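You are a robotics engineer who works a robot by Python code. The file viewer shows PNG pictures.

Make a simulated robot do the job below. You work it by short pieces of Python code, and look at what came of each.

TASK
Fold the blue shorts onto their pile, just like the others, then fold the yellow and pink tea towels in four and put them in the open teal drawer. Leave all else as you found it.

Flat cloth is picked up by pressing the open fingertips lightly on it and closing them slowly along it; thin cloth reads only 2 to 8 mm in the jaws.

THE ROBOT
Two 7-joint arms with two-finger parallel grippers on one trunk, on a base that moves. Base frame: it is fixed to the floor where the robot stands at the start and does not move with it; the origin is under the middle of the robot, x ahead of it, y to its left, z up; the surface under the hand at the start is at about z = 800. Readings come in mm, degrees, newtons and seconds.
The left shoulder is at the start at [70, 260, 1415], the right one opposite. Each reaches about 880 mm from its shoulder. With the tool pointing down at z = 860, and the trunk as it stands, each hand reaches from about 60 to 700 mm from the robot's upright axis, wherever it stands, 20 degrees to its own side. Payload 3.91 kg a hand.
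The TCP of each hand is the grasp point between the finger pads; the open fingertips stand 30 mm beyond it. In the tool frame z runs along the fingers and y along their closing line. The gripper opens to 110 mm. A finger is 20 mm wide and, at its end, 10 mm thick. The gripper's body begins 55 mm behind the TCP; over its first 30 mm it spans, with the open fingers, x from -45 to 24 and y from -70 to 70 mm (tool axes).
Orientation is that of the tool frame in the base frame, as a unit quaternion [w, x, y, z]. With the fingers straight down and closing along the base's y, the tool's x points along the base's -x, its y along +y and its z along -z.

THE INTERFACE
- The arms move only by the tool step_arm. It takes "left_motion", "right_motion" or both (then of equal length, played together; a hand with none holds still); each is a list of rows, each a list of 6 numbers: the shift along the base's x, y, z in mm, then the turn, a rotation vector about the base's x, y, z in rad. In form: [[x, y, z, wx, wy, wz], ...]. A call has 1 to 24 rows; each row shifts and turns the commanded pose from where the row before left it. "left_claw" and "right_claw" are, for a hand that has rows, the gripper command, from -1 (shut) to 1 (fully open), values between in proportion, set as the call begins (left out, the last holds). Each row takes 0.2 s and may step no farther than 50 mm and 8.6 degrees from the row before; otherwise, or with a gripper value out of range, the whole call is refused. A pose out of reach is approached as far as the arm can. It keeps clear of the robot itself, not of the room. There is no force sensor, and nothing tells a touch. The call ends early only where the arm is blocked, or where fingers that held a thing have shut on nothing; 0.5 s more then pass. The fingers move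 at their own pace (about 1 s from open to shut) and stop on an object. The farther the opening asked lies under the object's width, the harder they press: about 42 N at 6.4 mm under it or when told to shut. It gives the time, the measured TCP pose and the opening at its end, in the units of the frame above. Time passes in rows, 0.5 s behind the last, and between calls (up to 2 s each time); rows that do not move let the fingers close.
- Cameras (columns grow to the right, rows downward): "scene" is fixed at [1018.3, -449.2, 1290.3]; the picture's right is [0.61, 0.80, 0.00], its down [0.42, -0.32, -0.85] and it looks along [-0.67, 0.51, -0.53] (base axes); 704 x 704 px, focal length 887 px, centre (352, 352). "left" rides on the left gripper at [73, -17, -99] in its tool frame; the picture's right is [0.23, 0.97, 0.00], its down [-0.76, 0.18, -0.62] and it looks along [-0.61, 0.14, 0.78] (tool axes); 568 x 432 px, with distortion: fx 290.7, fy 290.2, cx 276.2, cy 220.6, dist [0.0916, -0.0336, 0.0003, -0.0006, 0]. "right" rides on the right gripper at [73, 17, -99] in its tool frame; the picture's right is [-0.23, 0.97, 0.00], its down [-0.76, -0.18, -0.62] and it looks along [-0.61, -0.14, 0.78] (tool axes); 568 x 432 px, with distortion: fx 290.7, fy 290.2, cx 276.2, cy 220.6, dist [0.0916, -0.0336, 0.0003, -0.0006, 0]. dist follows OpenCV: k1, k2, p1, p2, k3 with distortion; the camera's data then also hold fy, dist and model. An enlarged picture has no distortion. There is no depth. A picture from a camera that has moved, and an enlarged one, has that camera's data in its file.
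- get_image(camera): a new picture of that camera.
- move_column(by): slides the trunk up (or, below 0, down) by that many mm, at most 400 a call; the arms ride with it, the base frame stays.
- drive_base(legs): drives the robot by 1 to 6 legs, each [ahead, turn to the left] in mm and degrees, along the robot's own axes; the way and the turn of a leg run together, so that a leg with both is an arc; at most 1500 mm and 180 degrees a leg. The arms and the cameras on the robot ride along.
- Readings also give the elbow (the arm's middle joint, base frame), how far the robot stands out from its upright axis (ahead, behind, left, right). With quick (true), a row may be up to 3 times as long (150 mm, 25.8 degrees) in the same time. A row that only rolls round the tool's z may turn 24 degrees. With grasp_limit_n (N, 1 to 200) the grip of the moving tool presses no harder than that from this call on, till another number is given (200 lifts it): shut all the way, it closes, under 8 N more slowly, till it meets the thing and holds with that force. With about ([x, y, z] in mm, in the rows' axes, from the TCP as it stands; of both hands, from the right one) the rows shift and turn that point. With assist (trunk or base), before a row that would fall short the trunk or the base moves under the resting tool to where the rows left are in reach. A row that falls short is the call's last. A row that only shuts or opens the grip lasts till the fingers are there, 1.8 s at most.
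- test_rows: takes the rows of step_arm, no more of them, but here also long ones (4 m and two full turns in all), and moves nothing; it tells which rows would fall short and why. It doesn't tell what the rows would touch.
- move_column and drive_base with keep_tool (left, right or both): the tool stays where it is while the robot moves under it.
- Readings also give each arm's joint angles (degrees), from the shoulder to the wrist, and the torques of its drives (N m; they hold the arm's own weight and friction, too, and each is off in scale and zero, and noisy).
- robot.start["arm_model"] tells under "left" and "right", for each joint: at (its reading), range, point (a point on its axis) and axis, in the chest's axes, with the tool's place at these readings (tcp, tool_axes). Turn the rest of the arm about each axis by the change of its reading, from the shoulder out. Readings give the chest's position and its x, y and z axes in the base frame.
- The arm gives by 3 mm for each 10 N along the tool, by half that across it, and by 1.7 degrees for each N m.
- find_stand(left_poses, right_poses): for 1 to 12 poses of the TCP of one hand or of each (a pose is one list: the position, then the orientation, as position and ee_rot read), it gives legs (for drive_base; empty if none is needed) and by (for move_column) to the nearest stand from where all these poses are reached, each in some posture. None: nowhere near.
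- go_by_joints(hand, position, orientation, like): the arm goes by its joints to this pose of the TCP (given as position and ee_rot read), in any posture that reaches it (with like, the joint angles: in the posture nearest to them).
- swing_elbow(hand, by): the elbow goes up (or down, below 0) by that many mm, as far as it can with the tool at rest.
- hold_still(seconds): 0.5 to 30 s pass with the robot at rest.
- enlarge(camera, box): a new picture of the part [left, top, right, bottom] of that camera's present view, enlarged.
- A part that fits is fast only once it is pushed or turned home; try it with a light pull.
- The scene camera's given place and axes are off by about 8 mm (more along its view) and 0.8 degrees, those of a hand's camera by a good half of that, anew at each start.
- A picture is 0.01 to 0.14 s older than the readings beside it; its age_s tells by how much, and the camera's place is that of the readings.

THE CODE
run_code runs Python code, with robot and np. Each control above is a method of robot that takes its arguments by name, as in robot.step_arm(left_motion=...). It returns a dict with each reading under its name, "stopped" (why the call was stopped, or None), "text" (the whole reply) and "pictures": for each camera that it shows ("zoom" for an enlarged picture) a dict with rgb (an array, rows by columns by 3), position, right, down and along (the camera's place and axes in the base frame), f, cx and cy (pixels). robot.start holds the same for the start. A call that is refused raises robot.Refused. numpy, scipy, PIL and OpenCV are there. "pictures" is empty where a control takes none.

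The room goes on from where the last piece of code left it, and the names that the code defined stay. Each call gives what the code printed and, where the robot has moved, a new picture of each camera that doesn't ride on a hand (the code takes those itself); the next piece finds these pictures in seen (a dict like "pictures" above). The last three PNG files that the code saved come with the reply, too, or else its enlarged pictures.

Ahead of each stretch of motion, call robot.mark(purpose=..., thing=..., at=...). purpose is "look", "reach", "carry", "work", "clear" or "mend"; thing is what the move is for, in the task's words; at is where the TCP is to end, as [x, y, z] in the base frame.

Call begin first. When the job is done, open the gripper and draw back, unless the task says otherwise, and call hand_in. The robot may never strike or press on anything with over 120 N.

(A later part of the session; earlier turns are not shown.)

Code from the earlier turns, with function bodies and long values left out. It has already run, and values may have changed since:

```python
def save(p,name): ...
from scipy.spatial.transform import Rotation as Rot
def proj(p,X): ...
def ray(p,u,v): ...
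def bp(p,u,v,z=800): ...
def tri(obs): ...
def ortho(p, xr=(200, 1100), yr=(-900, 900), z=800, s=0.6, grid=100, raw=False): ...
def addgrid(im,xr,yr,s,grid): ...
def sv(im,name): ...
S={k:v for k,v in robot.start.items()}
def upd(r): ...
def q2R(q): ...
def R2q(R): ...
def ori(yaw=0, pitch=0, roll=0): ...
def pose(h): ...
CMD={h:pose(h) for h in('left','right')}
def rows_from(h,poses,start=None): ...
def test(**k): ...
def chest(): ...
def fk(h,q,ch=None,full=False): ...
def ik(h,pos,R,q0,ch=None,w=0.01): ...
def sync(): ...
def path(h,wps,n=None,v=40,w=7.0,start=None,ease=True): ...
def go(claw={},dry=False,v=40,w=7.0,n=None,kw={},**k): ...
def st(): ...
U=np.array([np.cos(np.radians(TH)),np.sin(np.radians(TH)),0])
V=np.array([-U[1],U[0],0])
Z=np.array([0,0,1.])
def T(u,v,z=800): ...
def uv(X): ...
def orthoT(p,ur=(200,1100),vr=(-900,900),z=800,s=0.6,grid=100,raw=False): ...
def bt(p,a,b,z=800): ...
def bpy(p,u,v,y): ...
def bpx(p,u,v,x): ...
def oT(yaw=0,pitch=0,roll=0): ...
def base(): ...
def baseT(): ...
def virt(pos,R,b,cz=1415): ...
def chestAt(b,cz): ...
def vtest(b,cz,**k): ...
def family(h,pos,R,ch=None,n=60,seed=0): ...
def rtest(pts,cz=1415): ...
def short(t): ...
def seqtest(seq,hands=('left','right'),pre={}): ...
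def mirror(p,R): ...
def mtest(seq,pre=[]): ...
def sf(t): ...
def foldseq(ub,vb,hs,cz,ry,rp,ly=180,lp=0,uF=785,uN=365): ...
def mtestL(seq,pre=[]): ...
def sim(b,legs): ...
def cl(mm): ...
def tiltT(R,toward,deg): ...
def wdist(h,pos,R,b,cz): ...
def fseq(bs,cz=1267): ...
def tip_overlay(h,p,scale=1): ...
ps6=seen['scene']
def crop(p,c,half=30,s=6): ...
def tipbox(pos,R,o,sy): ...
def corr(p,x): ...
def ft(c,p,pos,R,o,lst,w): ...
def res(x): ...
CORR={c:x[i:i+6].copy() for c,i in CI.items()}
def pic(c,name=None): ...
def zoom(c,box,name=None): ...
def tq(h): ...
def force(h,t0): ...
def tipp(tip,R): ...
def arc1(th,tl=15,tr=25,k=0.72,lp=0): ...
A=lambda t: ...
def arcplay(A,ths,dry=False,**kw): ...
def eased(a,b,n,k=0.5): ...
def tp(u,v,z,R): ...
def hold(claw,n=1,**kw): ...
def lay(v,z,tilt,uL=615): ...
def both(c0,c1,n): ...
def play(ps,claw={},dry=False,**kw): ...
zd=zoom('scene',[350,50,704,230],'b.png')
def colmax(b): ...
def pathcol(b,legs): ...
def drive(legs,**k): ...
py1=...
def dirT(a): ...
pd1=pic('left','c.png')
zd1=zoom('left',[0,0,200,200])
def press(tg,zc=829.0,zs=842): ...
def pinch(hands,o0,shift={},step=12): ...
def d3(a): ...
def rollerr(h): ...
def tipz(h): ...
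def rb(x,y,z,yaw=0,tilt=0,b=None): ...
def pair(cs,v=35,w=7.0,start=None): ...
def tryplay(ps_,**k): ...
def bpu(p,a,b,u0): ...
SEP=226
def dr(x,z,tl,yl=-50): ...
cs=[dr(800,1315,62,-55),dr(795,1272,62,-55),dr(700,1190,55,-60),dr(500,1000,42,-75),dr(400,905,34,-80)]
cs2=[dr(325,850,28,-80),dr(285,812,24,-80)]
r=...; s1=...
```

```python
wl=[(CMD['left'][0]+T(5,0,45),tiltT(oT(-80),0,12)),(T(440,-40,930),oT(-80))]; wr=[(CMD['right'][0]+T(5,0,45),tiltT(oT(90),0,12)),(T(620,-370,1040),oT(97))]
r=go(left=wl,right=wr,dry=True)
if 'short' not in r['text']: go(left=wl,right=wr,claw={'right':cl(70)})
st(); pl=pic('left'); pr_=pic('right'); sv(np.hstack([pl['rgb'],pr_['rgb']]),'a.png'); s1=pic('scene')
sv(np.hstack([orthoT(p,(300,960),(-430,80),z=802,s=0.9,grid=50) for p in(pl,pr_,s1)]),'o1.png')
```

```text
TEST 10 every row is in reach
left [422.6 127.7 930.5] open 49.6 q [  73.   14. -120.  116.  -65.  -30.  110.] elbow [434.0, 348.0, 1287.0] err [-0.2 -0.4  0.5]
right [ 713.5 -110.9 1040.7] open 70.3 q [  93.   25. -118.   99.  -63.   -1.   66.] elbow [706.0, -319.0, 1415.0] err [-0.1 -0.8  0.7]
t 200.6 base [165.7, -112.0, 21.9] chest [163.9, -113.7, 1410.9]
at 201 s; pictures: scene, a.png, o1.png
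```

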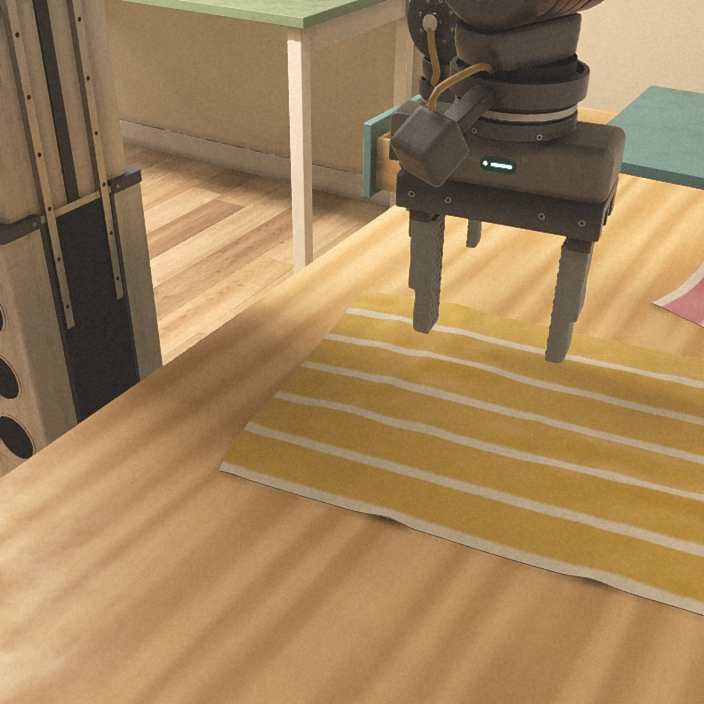

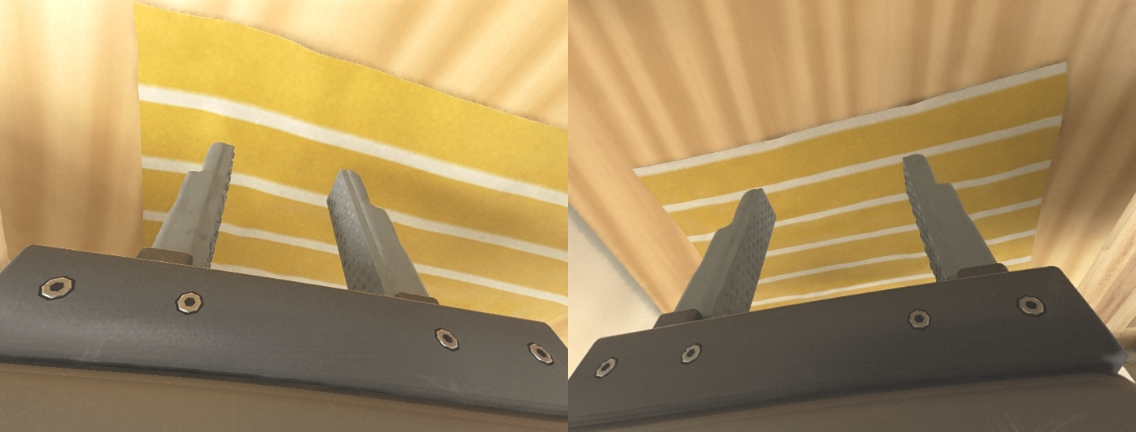

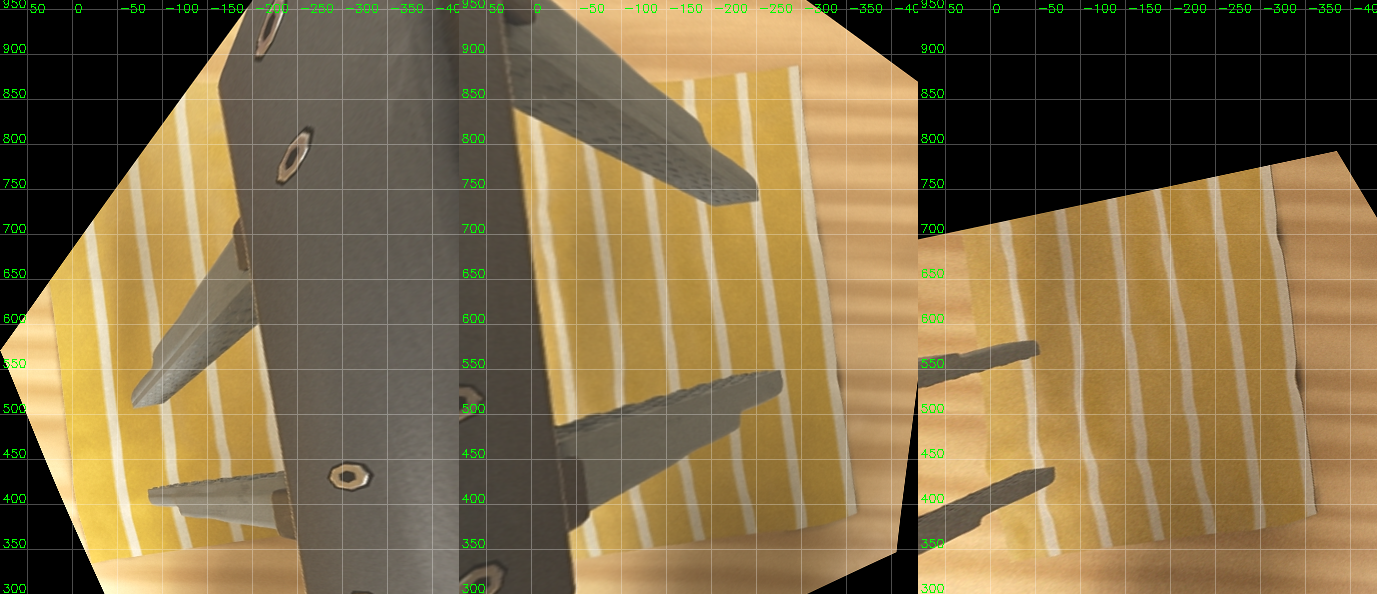

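```python
print('towel',bt(pr_,499,62,802),bt(pr_,66,169,802),bt(pl,133,3,802))
X,e=tri([(zd,58,274),(pd1,114,152)]); print('box near-front top',np.round(uv(X)),e); zt=X[2]
print('near wall',bt(zd,228,309,zt),bt(pd1,205,2,zt),bt(pd1,186,2,zt))
print('far-front top',bt(zd,238,175,zt),'far wall',bt(zd,530,226,zt))
Xf=bp(zd,238,175,zt); print('floor',np.round(bpu(zd,233,257,uv(Xf)[0])))
print('front panel',np.round(bpu(zd,44,250,uv(X)[0])),np.round(bpu(zd,44,388,uv(X)[0])),np.round(bpu(zd,240,143,uv(X)[0])))
X2,e=tri([(zd,445,305),(py1,59,196)]); print('cab top corner?',np.round(uv(X2)),e)
sv(np.hstack([pd1['rgb'],py1['rgb']]),'a.png'); save(zd1,'b.png')
```

```text
towel [ 389.  -360.5  802. ] [ 884.6 -295.6  802. ] [334.7 -21.9 802. ]
box near-front top [ 40. 603. 727.] [array([25.2, 20.2]), array([-5.6, 17.8])]
near wall [170.9 639.  727.4] [320.4 588.5 727.4] [307.1 604.9 727.4]
far-front top [   1.7 1040.1  727.4] far wall [ 334.5 1035.4  727.4]
floor [   2. 1046.  632.]
front panel [ 40. 526. 790.] [ 40. 533. 659.] [ 40. 948. 789.]
cab top corner? [390. 564. 797.] [array([0.2, 0.1]), array([ 0. , -0.1])]
at 201 s; pictures: a.png, b.png
```

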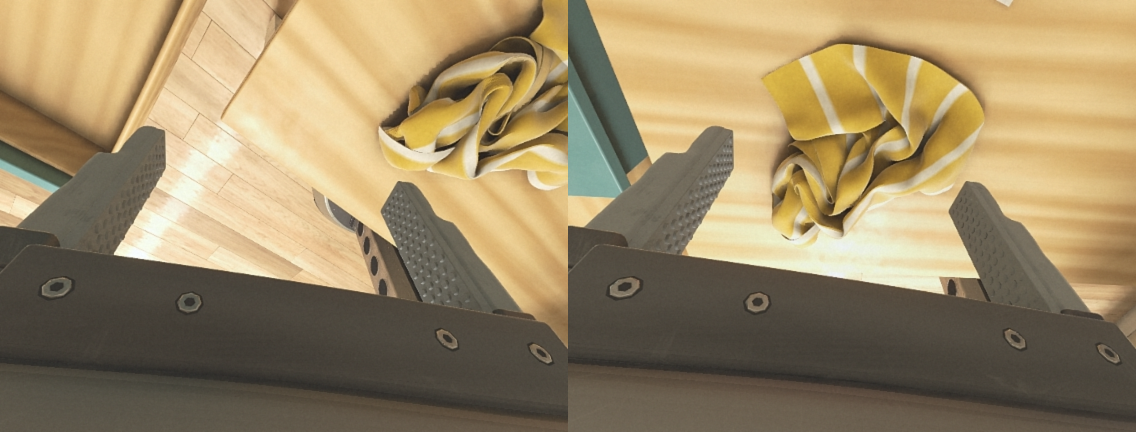

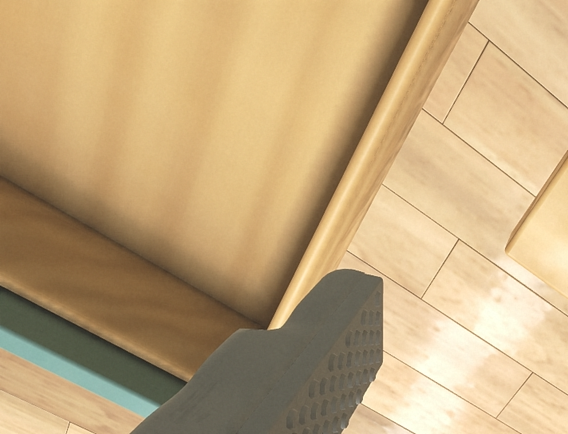

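```python
def bpv(p,a,b,v0):
    d=ray(p,a,b); return uv(p['position']+(v0-p['position']@V)/(d@V)*d)
for z in (730,745,760): print(z,bt(zd1,430,3,z),bt(zd1,269,326,z),bt(zd1,452,3,z),'front inner',bt(zd1,0,283,z),bt(zd1,190,381,z))
for v0 in (575,590,600): print(v0,np.round(bpv(zd,66,273,v0)),np.round(bpv(zd,228,309,v0)))
zt=742
Xf=bt(zd,238,175,zt); print('far-front',Xf,bt(zd,530,226,zt),'floor',np.round(bpu(zd,233,257,Xf[0])))
for z in (640,655): print(bt(zd1,0,175,z),bt(zd1,262,325,z))
print('cab',bt(zd,445,305,798),bt(zd,600,171,798))
```

```text
730 [306.9 606.4 730. ] [ 76.7 608.8 730. ] [313.8 597.5 730. ] front inner [ -1.3 757.6 730. ] [ -1.8 638.8 730. ]
745 [309.7 604.  745. ] [ 87.9 606.4 745. ] [316.5 595.5 745. ] front inner [ 12.8 749.8 745. ] [ 12.2 635.3 745. ]
760 [312.6 601.7 760. ] [ 99.1 604.  760. ] [319.1 593.5 760. ] front inner [ 26.8 742.  760. ] [ 26.3 631.8 760. ]
575 [ 36. 575. 755.] [198. 575. 752.]
590 [ 28. 590. 749.] [191. 590. 746.]
600 [ 23. 600. 745.] [187. 600. 743.]
far-front [ 21.8 992.2 742. ] [346.  987.6 742. ] floor [ 22. 998. 649.]
[  7.8 816.1 640. ] [  6.8 628.3 640. ]
[ 19.1 807.9 655. ] [ 18.1 625.7 655. ]
cab [391.6 560.5 798. ] [ 397.6 1018.9  798. ]
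at 201 s; pictures: none, as the robot has not moved
```

```python
AT=7.8
robot.mark(purpose='reach',thing='yellow tea towel',at=list(T(585,-7,830)))
wl=[(T(590,10,990),oT(-90+AT))]; wr=[(T(630,-325,985),oT(90+AT))]
r=go(left=wl,right=wr,dry=True)
if 'short' not in r['text']: go(left=wl,right=wr,claw={'left':cl(44),'right':cl(44)})
pl=pic('left'); pr_=pic('right'); sv(np.hstack([pl['rgb'],pr_['rgb']]),'a.png')
sv(np.hstack([orthoT(p,(300,960),(-430,100),z=802,s=1.1,grid=50) for p in(pl,pr_)]),'o1.png')
```

```text
TEST 5 every row is in reach
at 202 s; pictures: scene, a.png, o1.png
```

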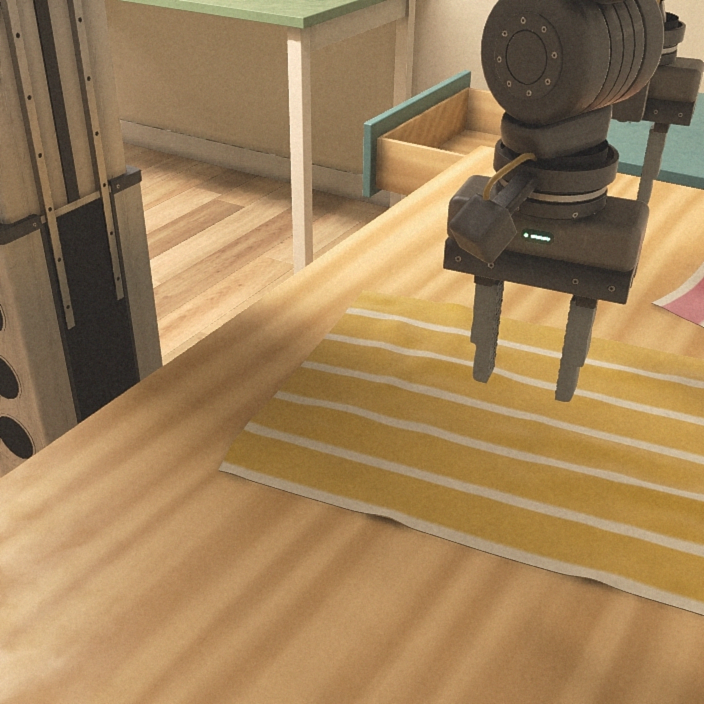

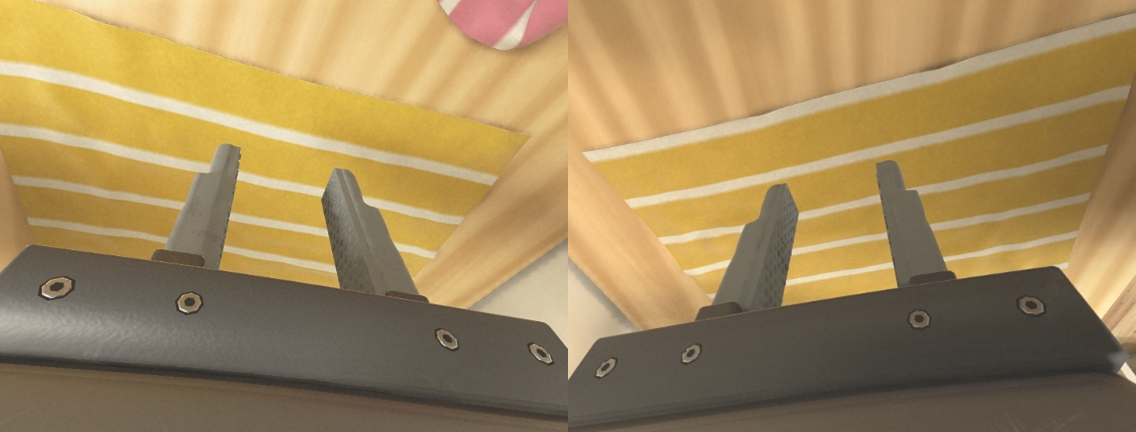

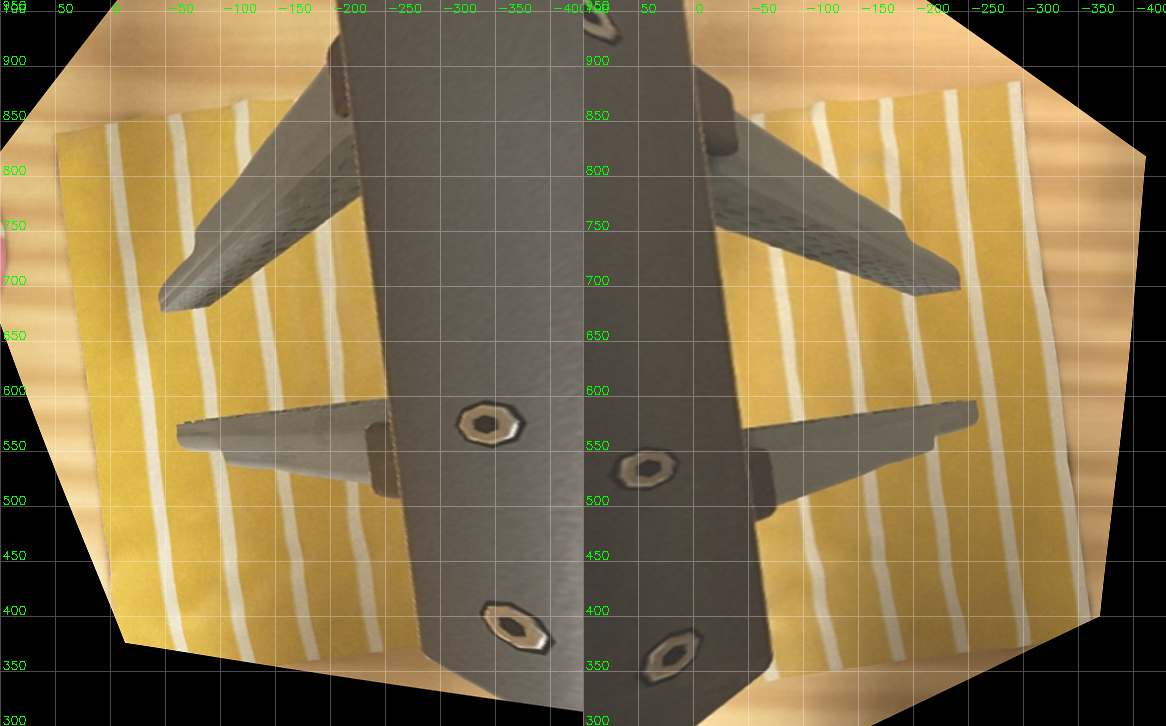

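```python
def level(hands,tol=0.15):
    """take the measured lean out of the closing line"""
    ps_={}
    for h in hands:
        e=rollerr(h)
        if abs(e)>tol:
            p,R=CMD[h]; tip=p+R.apply([0,0,30]); y=pose(h)[1].apply([0,1,0]); ax=np.cross(y,Z); ax/=np.linalg.norm(ax)
            ps_[h]=[tipp(tip,Rot.from_rotvec(-ax*np.radians(e))*R)]
    if ps_: play(ps_)
def press(tg,zc=828.6,zs=838):
    go(v=28,**{h:[tp(*g,zs-30,R)] for h,(g,R) in tg.items()})
    t0={h:tq(h) for h in tg}; ps_={}
    for h,(g,R) in tg.items():   # take out what the arm is off by on the last few mm
        p,Q=pose(h); e=Q*CMD[h][1].inv(); d=(p-CMD[h][0])*[1,1,0]
        q=tp(*g,zc-30,e.inv()*R); ps_[h]=[(q[0]-d,q[1])]
    go(n=3,**ps_)
    for h in tg: print(h,'tip z',tipz(h),'roll',rollerr(h),'F',force(h,t0[h]))
gL=np.array([589,-4.5]); gR=np.array([634.5,-310]); oL=oT(-90+AT); oR=oT(90+AT)
s0=pic('scene')
r=go(left=[tp(*gL,799,oL)],right=[tp(*gR,799,oR)],dry=True)
if 'short' not in r['text']:
    press({'left':(gL,oL),'right':(gR,oR)})
    robot.mark(purpose='work',thing='yellow tea towel',at=list(T(*gL,829)))
    for o in (35,26,17): hold({'left':cl(o),'right':cl(o)})
    z1=zoom('left',[160,40,420,240]); z2=zoom('right',[140,50,400,250]); sv(np.hstack([z1['rgb'],z2['rgb']]),'a.png')
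    s1=pic('scene'); sv(np.hstack([orthoT(p,(300,700),(-430,100),z=802,s=1.1,grid=50) for p in(s0,s1)]),'o1.png')
```

```text
TEST 5 every row is in reach
left tip z 801.8 roll 0.21 F [-0.5  0.8  9.7]
right tip z 801.2 roll 0.06 F [-1.8 -0.4  7.7]
at 208 s; pictures: scene, a.png, o1.png
```

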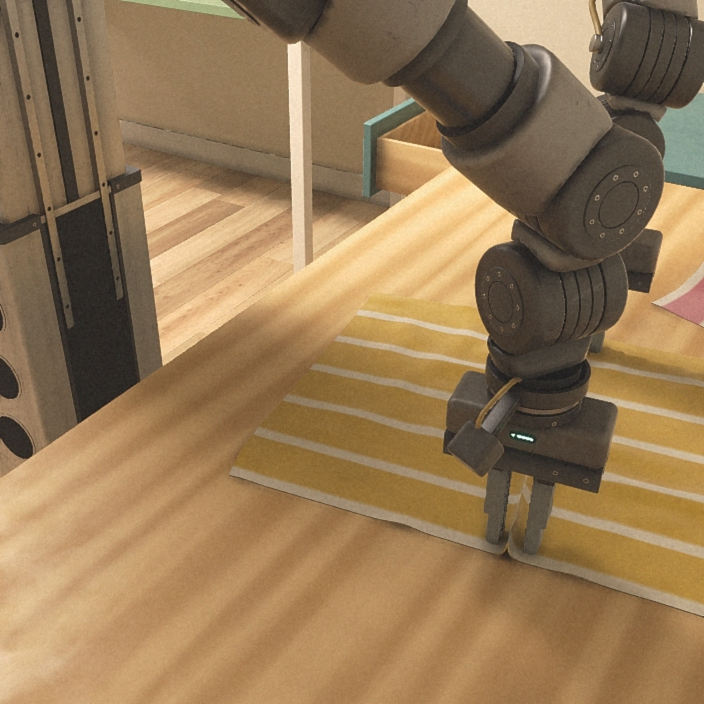

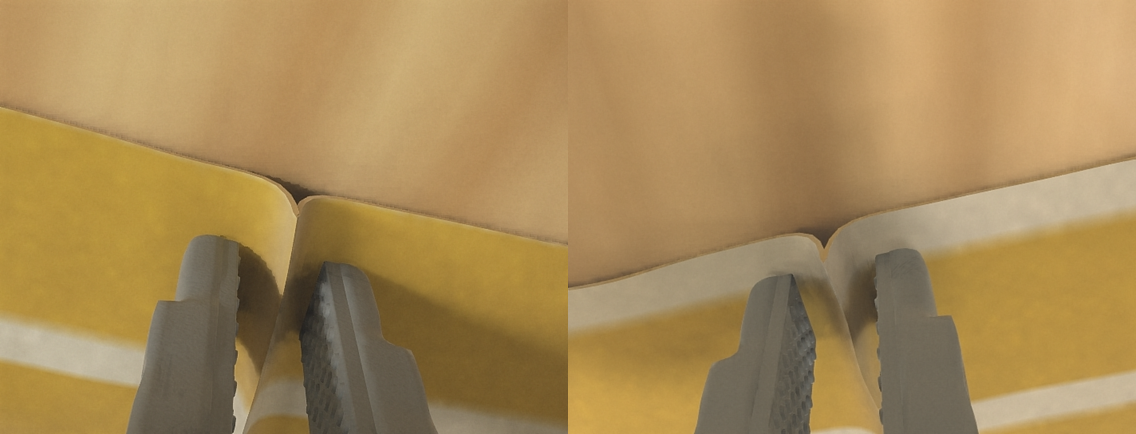

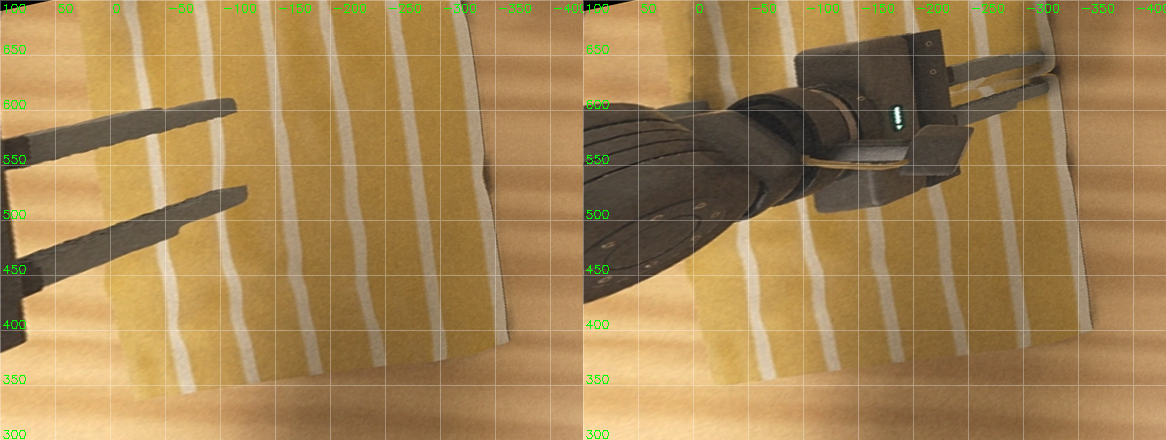

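```python
hold({'left':-1,'right':-1},n=2); print(S['left_opening'],S['right_opening'])
SEP=float(np.linalg.norm(gL-gR))+1
def pp(c,z,al,tl,sep=None):
    """both hands on a line through c, across the direction al, fingers leaning toward al"""
    s=(sep or SEP)/2; c=np.array(c,float)
    return (tp(*(c+s*dirT(al+90)),z,tiltT(oT(al-90),al,tl)),tp(*(c-s*dirT(al+90)),z,tiltT(oT(al+90),al,tl)))
C0=(gL+gR)/2; AL=-40; FC=np.array([475,-105.]); d=dirT(AL)
lift=[pp(C0,900,AT,0),pp(C0+[10,-20],1050,AT-10,8),pp(FC+d*262,1062,AL,28)]
layy=[pp(FC+d*250,1030,AL,28),pp(FC+d*190,965,AL,30),pp(FC+d*95,875,AL,30),pp(FC+d*35,825,AL,26),pp(FC+d*12,812,AL,24)]
r=play(pair(lift+layy),dry=True)
if 'short' not in r['text']:
    robot.mark(purpose='work',thing='yellow tea towel',at=list(lift[-1][0][0]))
    play(pair(lift,v=26)); upd(robot.hold_still(seconds=0.5)); st()
    pl=pic('left'); pr_=pic('right'); sv(np.hstack([pl['rgb'],pr_['rgb']]),'a.png')
```

```text
3.0 2.2
TEST 29 right X: row 18, 19, 20, 21, 22, 23, 24 (row 18: joint 5, 7 at its end; short by 61.0 mm and 0.0 degrees; another posture of the arm reaches the last pose
at 213 s; pictures: scene
```

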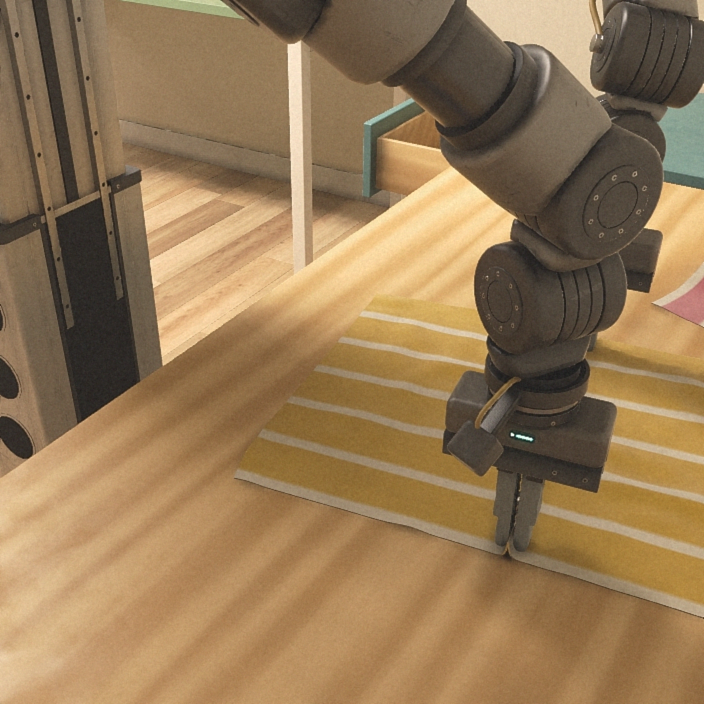

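```python
def plan1(FC,AL,tl=24):
    d=dirT(AL); FC=np.array(FC,float)
    lift=[pp(C0,900,AT,0),pp(C0+[10,-10],1045,AT+(AL-AT)*0.25,8),pp(FC+d*262,1062,AL,28)]
    layy=[pp(FC+d*250,1030,AL,28),pp(FC+d*190,965,AL,28),pp(FC+d*95,875,AL,tl+2),pp(FC+d*35,825,AL,tl),pp(FC+d*12,812,AL,tl)]
    return lift,layy
for FC,AL,tl in [((510,-120),-35,20),((520,-140),-30,20),((500,-100),-30,20),((530,-150),-40,15),((510,-215),35,20),((520,-200),30,20)]:
    lift,layy=plan1(FC,AL,tl); print(FC,AL,tl,end=' '); play(pair(lift+layy),dry=True)
```

```text
(510, -120) -35 20 TEST 32 every row is in reach
(520, -140) -30 20 TEST 33 every row is in reach
(500, -100) -30 20 TEST 31 every row is in reach
(530, -150) -40 15 TEST 34 every row is in reach
(510, -215) 35 20 TEST 32 every row is in reach
(520, -200) 30 20 TEST 32 every row is in reach
at 213 s; pictures: scene
```

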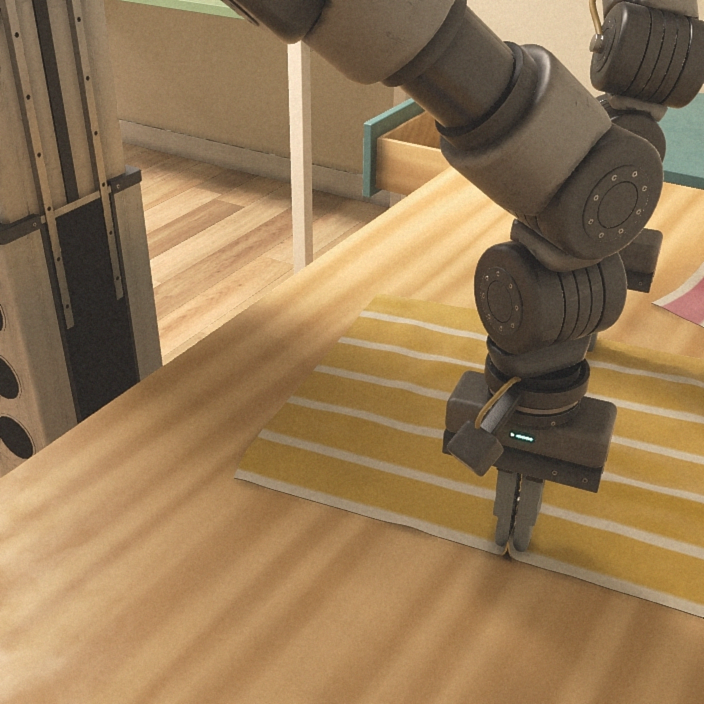

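```python
FC=np.array([505,-112.]); AL=-33; lift,layy=plan1(FC,AL,22)
r=play(pair(lift+layy),dry=True)
if 'short' not in r['text']:
    robot.mark(purpose='work',thing='yellow tea towel',at=list(lift[-1][0][0]))
    play(pair(lift,v=26)); upd(robot.hold_still(seconds=0.5)); st()
    pl=pic('left'); pr_=pic('right'); sv(np.hstack([pl['rgb'],pr_['rgb']]),'a.png')
```

```text
TEST 32 every row is in reach
left [ 782.9  189.5 1088.4] open 3.0 q [  91.    9. -114.   70.  -44.   -5.   30.] elbow [470.0, 326.0, 1406.0] err [-0.  -1.4 -0.1]
right [ 724.3 -113.6 1088.8] open 2.2 q [ 101.   14. -126.  114.  -74.  -24.  133.] elbow [694.0, -252.0, 1465.0] err [ 0.2 -0.2  0.3]
t 218.7 base [165.7, -112.0, 21.9] chest [164.5, -113.4, 1410.9]
at 220 s; pictures: scene, a.png
```

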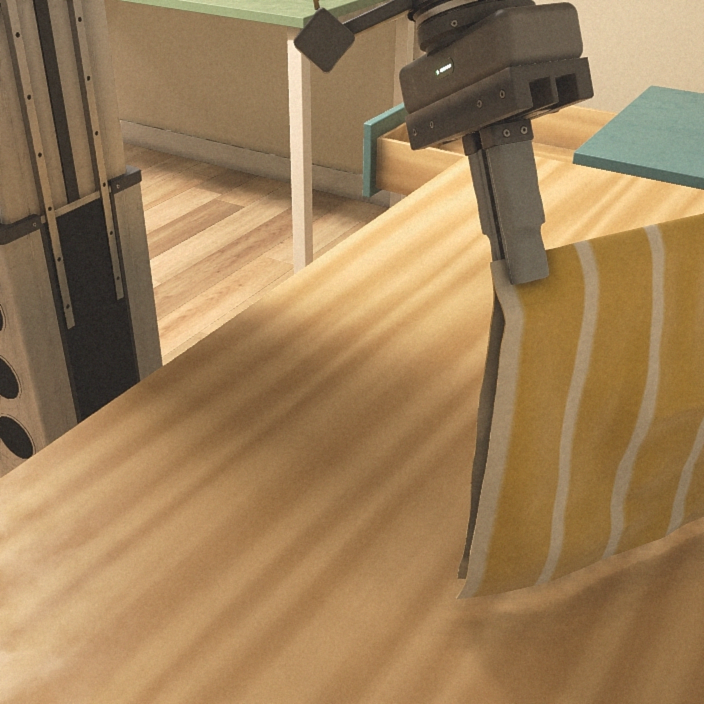

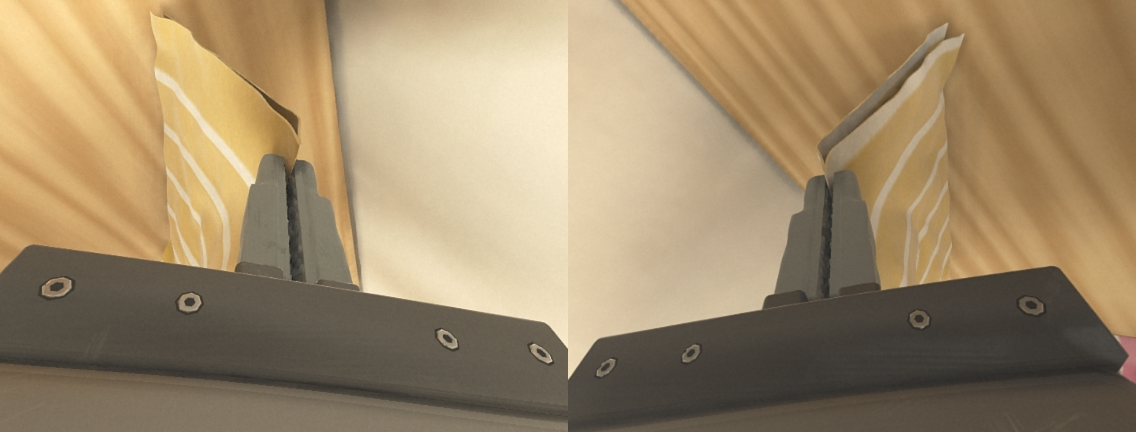

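```python
d=dirT(AL)
layy=[pp(FC+d*240,1032,AL,28),pp(FC+d*180,970,AL,28),pp(FC+d*90,880,AL,24),pp(FC+d*30,828,AL,22),pp(FC+d*10,813,AL,22)]
robot.mark(purpose='work',thing='yellow tea towel',at=list(layy[-1][0][0]))
if tryplay(pair(layy,v=22)):
    robot.mark(purpose='clear',thing='yellow tea towel',at=list(layy[-1][0][0]+Z*60))
    go(left=[(CMD['left'][0]+Z*7,CMD['left'][1])],right=[(CMD['right'][0]+Z*7,CMD['right'][1])],n=3,claw={'left':cl(44),'right':cl(44)})
    g1=FC+d*18; g2=FC+d*232
    wl=[(CMD['left'][0]+Z*45,tiltT(oT(AL-90),AL,12)),(T(*(g1-d*15),1010),oT(AL))]
    wr=[(CMD['right'][0]+Z*45,tiltT(oT(AL+90),AL,12)),(T(*(g2+d*15),1010),oT(AL+180))]
    r=go(left=wl,right=wr,dry=True)
    if 'short' not in r['text']: go(left=wl,right=wr)
    st(); pl=pic('left'); pr_=pic('right'); sv(np.hstack([pl['rgb'],pr_['rgb']]),'a.png'); s1=pic('scene')
    sv(np.hstack([orthoT(p,(350,850),(-450,80),z=803,s=0.9,grid=50) for p in(pl,pr_,s1)]),'o1.png')
```

```text
TEST 17 every row is in reach
TEST 15 every row is in reach
left [ 512.5   84.2 1010.1] open 44.0 q [  84.    5. -112.  108.  -70.  -13.  159.] elbow [479.0, 299.0, 1360.0] err [-0.5 -1.   0.1]
right [ 752.8   39.3 1010.7] open 44.0 q [  89.   -2. -126.   60.  -57.   16.   10.] elbow [662.0, -154.0, 1387.0] err [0.2 0.4 0.7]
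t 229.7 base [165.7, -112.0, 21.9] chest [164.0, -113.1, 1410.3]
at 230 s; pictures: scene, a.png, o1.png
```

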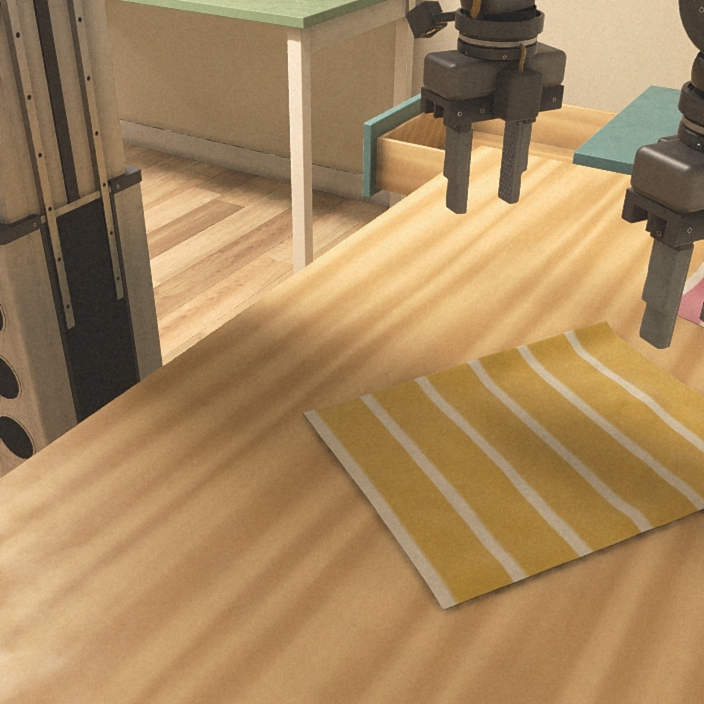

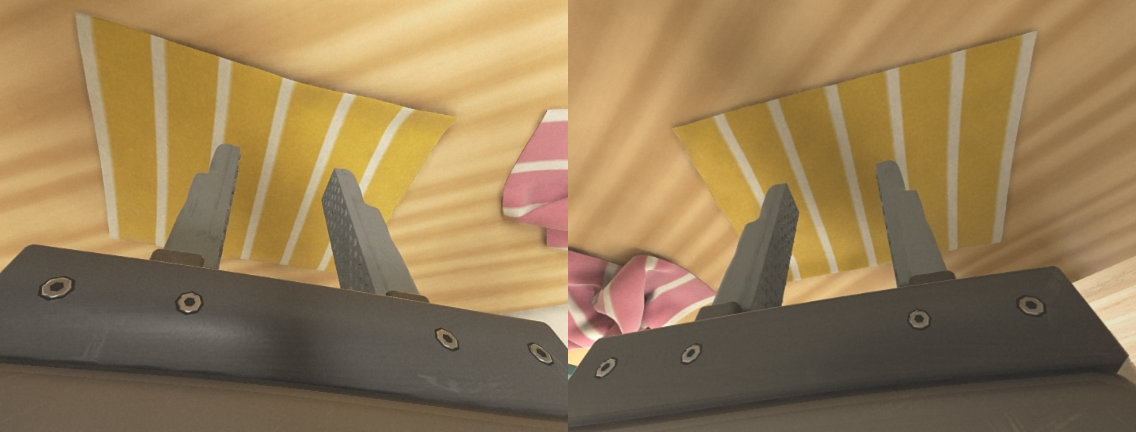

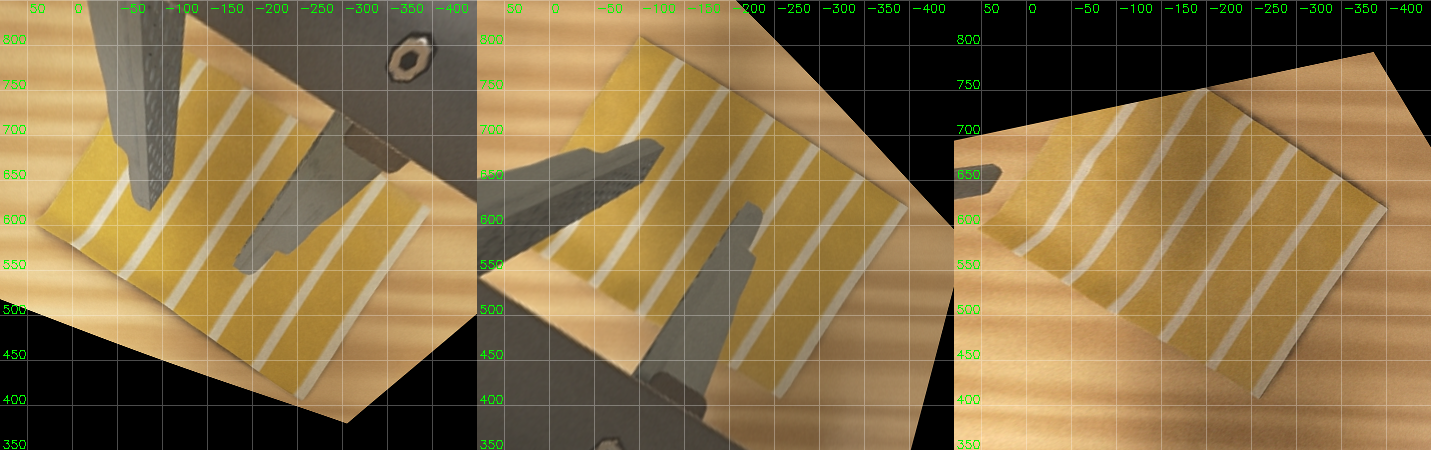

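```python
c1=bt(pl,78,14,804);c2=bt(pl,457,116,804);c3=bt(pr_,468,31,804);c4=bt(pr_,105,127,804); print(c1,c2,c3,c4)
m1=(c1+c2)[:2]/2; m2=(c3+c4)[:2]/2; A2=np.degrees(np.arctan2(*(m2-m1)[::-1])); d=dirT(A2); print(m1,m2,A2)
gL=m1+d*20; gR=m2-d*26; oL=oT(A2); oR=oT(A2+180)
b=baseT()
t=seqtest([(b,1285,tp(*gL,840,oL),tp(*gR,840,oR)),(b,1285,tp(*gL,799,oL),tp(*gR,799,oR)),(b,1285,tp(*gL,900,oL),tp(*gR,900,oR))]); print(t)
if 'X' not in t:
    robot.mark(purpose='reach',thing='yellow tea towel',at=list(T(*gL,830)))
    upd(robot.move_column(by=1285-S['chest position'][2])); sync()
    press({'left':(gL,oL),'right':(gR,oR)},zc=829.8,zs=840)
    s0=pic('scene')
    robot.mark(purpose='work',thing='yellow tea towel',at=list(T(*gL,830)))
    for o in (35,26,17): hold({'left':cl(o),'right':cl(o)})
    z1=zoom('left',[160,40,420,240]); z2=zoom('right',[140,50,400,250]); sv(np.hstack([z1['rgb'],z2['rgb']]),'a.png')
    s1=pic('scene'); sv(np.hstack([orthoT(p,(350,850),(-450,80),z=803,s=1.1,grid=50) for p in(s0,s1)]),'o1.png')
```

```text
[ 407.4 -253.6  804. ] [601.4  41.6 804. ] [ 619.8 -398.   804. ] [ 809.5 -102.7  804. ]
[ 504.4 -106. ] [ 714.65 -250.35] -34.47207566371435
every row is in reach
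left tip z 802.0 roll 0.13 F [-1.   2.5 10.7]
right tip z 802.1 roll -0.25 F [ 1.4 -0.7  4.1]
at 237 s; pictures: scene, a.png, o1.png
```

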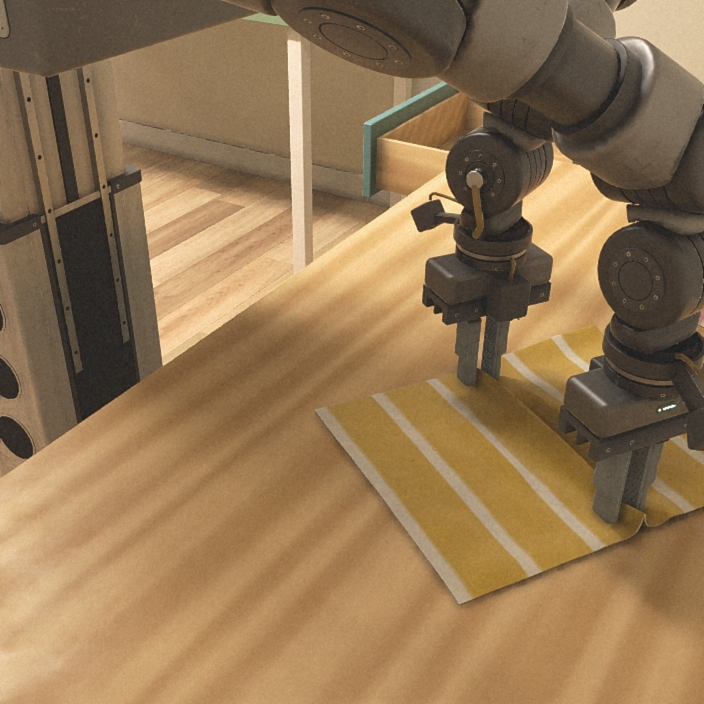

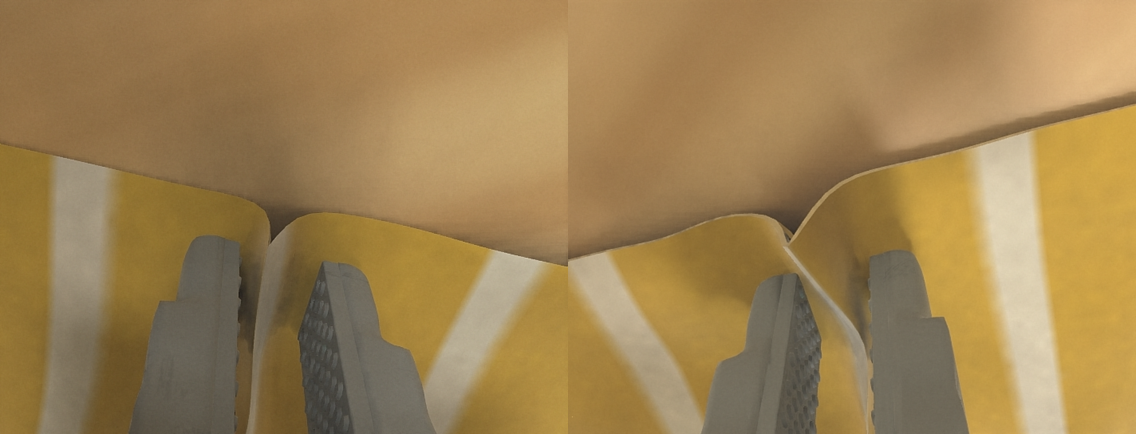

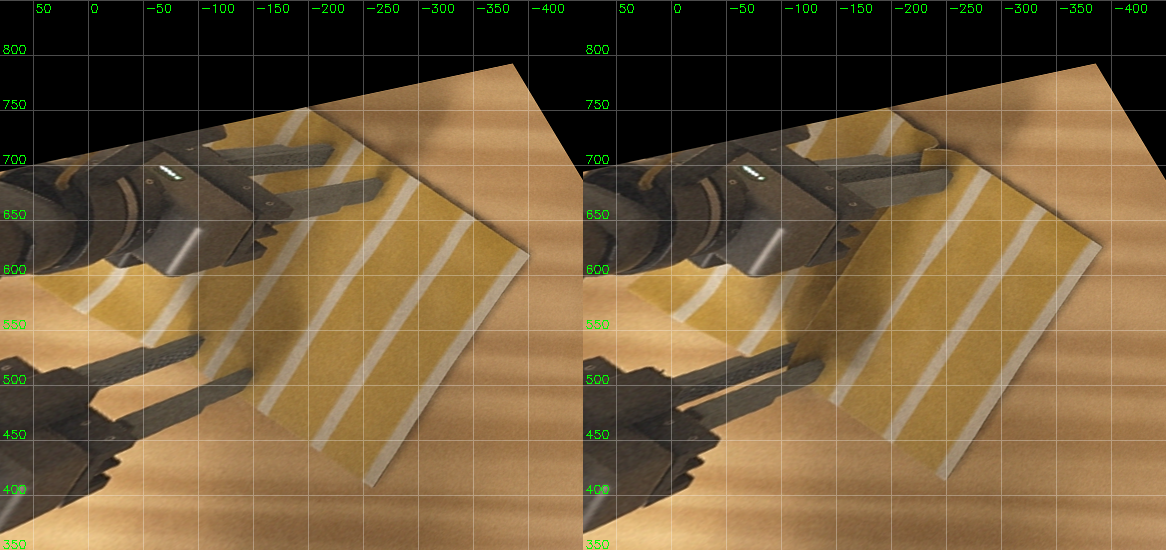

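```python
hold({'left':-1,'right':-1},n=2); print(S['left_opening'],S['right_opening'])
sc=corr(ps6,CORR['scene']); sc=pic('scene')
print('wall base',bt(sc,110,142,0),bt(sc,280,185,0),'legs',bt(sc,30,127,0),bt(sc,72,137,0))
for z in (720,760,800): print(z,'green corner',bt(sc,303,19,z),bt(sc,172,1,z),bt(sc,365,0,z))
print('table corner',bt(sc,481,147,800))
```

```text
4.8 3.0
wall base [-1964.2  1845.3     0. ] [-1077.9  1831.3     0. ] legs [-2398.9  1801.9     0. ] [-2146.2  1805.1     0. ]
720 green corner [-707.4 1447.2  720. ] [-1185.7  1432.7   720. ] [-693.9 1786.7  720. ]
760 green corner [-603.2 1288.8  760. ] [-1047.9  1275.3   760. ] [-590.6 1604.4  760. ]
800 green corner [-498.9 1130.3  800. ] [-910.  1117.8  800. ] [-487.3 1422.1  800. ]
table corner [255.2 502.4 800. ]
at 243 s; pictures: scene
```

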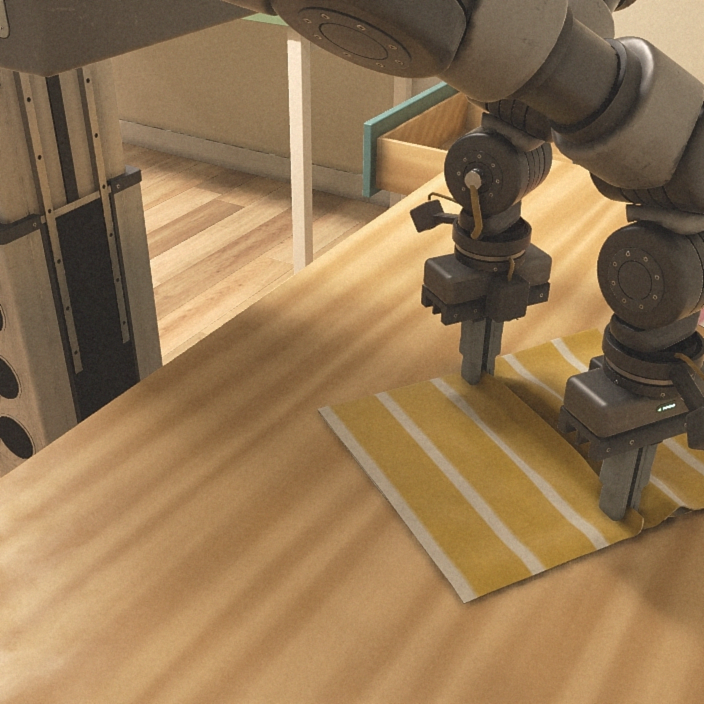

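```python
SEP=float(np.linalg.norm(gL-gR))+1; C0=(gL+gR)/2; AP=A2+90
z1=zoom('scene',[580,450,704,560],'b.png')
robot.mark(purpose='carry',thing='yellow tea towel',at=list(T(*gL,880)))
play(pair([pp(C0,855,AP,0)],v=14)); print(S['left_opening'],S['right_opening'])
pl=pic('left'); pr_=pic('right'); sv(np.hstack([pl['rgb'],pr_['rgb']]),'a.png'); z2=zoom('scene',[560,380,704,560],'c.png')
```

```text
4.8 3.0
at 244 s; pictures: scene, b.png, a.png, c.png
```

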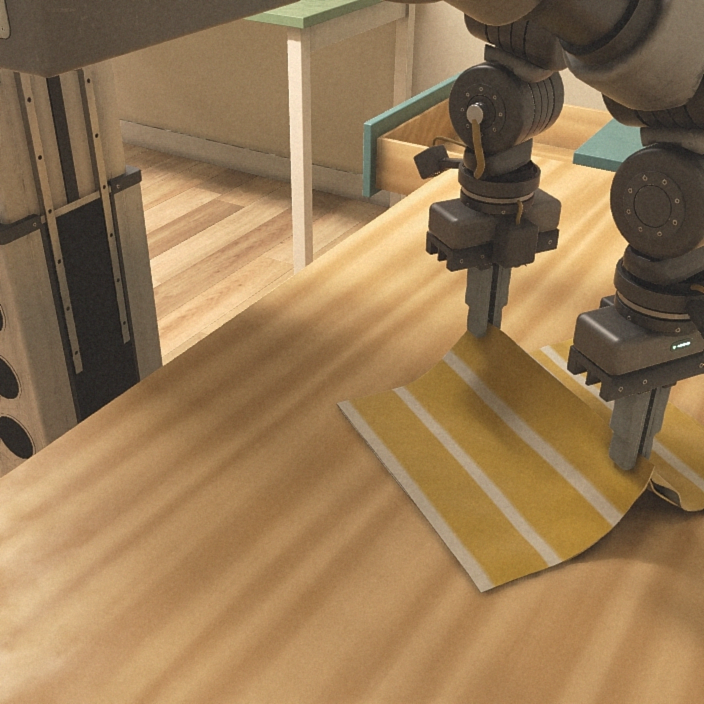

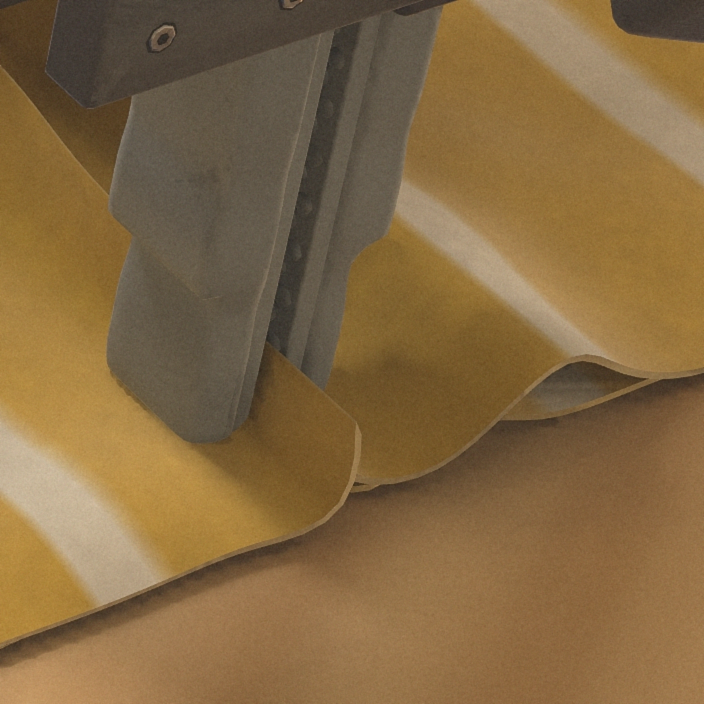

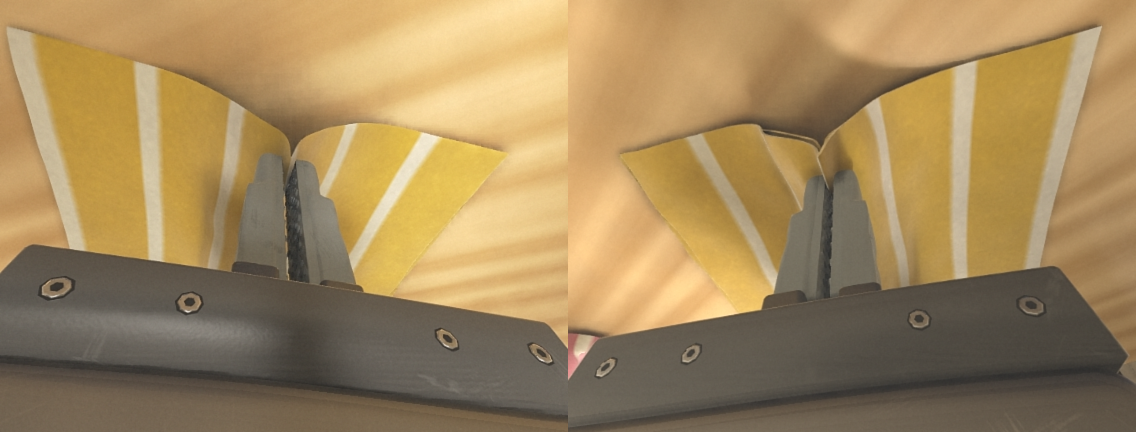

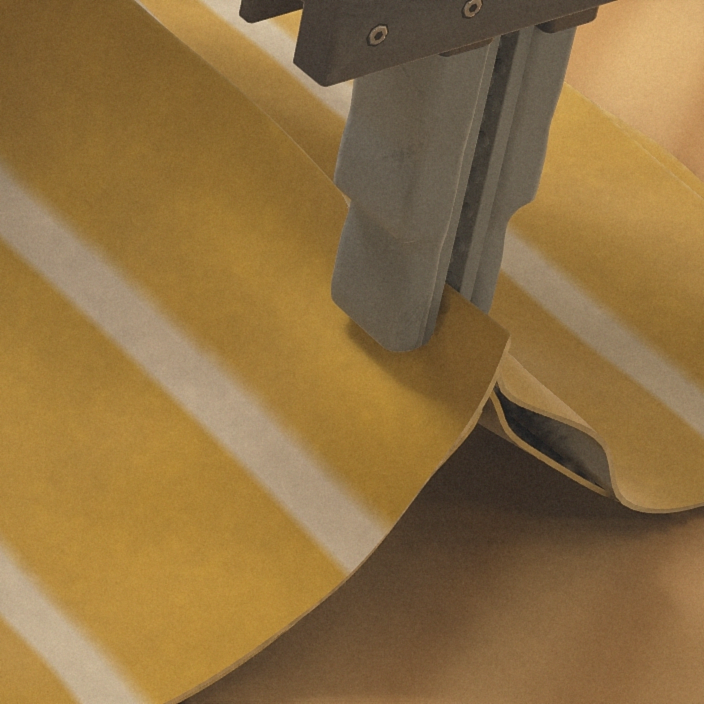

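```python
b=baseT(); Cc=b[:2]+dirT(b[2])*455
ps_=pair([pp(C0+[-15,5],985,AP-8,0),pp(Cc,1005,b[2],10)],v=26)
legs=[[-230,62-b[2]],[330,42],[725,0],[0,-104]]
print(pathcol(b,legs[:2]),pathcol(b,legs[:3]),pathcol(b,legs))
for f in (0.5,0.75,0.9,1):
    bb=sim(sim(b,legs[:2]),[[legs[2][0]*f,0]]); print(np.round(bb),round(colmax(bb)))
robot.mark(purpose='carry',thing='yellow tea towel',at=list(T(260,898,1035)))
if tryplay(ps_):
    st(); pl=pic('left'); pr_=pic('right'); sv(np.hstack([pl['rgb'],pr_['rgb']]),'a.png')
```

```text
(array([-37. ,  41.9, 104. ]), 113) (array([-212.4,  745.3,  104. ]), 113) (array([-212.4,  745.3,    0. ]), 113)
[-125.  394.  104.] 26
[-169.  569.  104.] -18
[-195.  675.  104.] -45
[-212.  745.  104.] -62
TEST 13 every row is in reach
left [ 544.7  153.6 1034. ] open 4.8 q [ 108.   13. -113.  122.  -68.   -4.  106.] elbow [444.0, 342.0, 1393.0] err [ 0.7  0.7 -0.5]
right [ 623.   -41.9 1033.9] open 3.0 q [ 108.   13. -113.  122.  -68.   -4.  106.] elbow [682.0, -247.0, 1392.0] err [ 0.8  0.1 -0.6]
t 247.3 base [165.7, -112.0, 21.9] chest [164.7, -113.3, 1285.9]
at 249 s; pictures: scene, a.png
```

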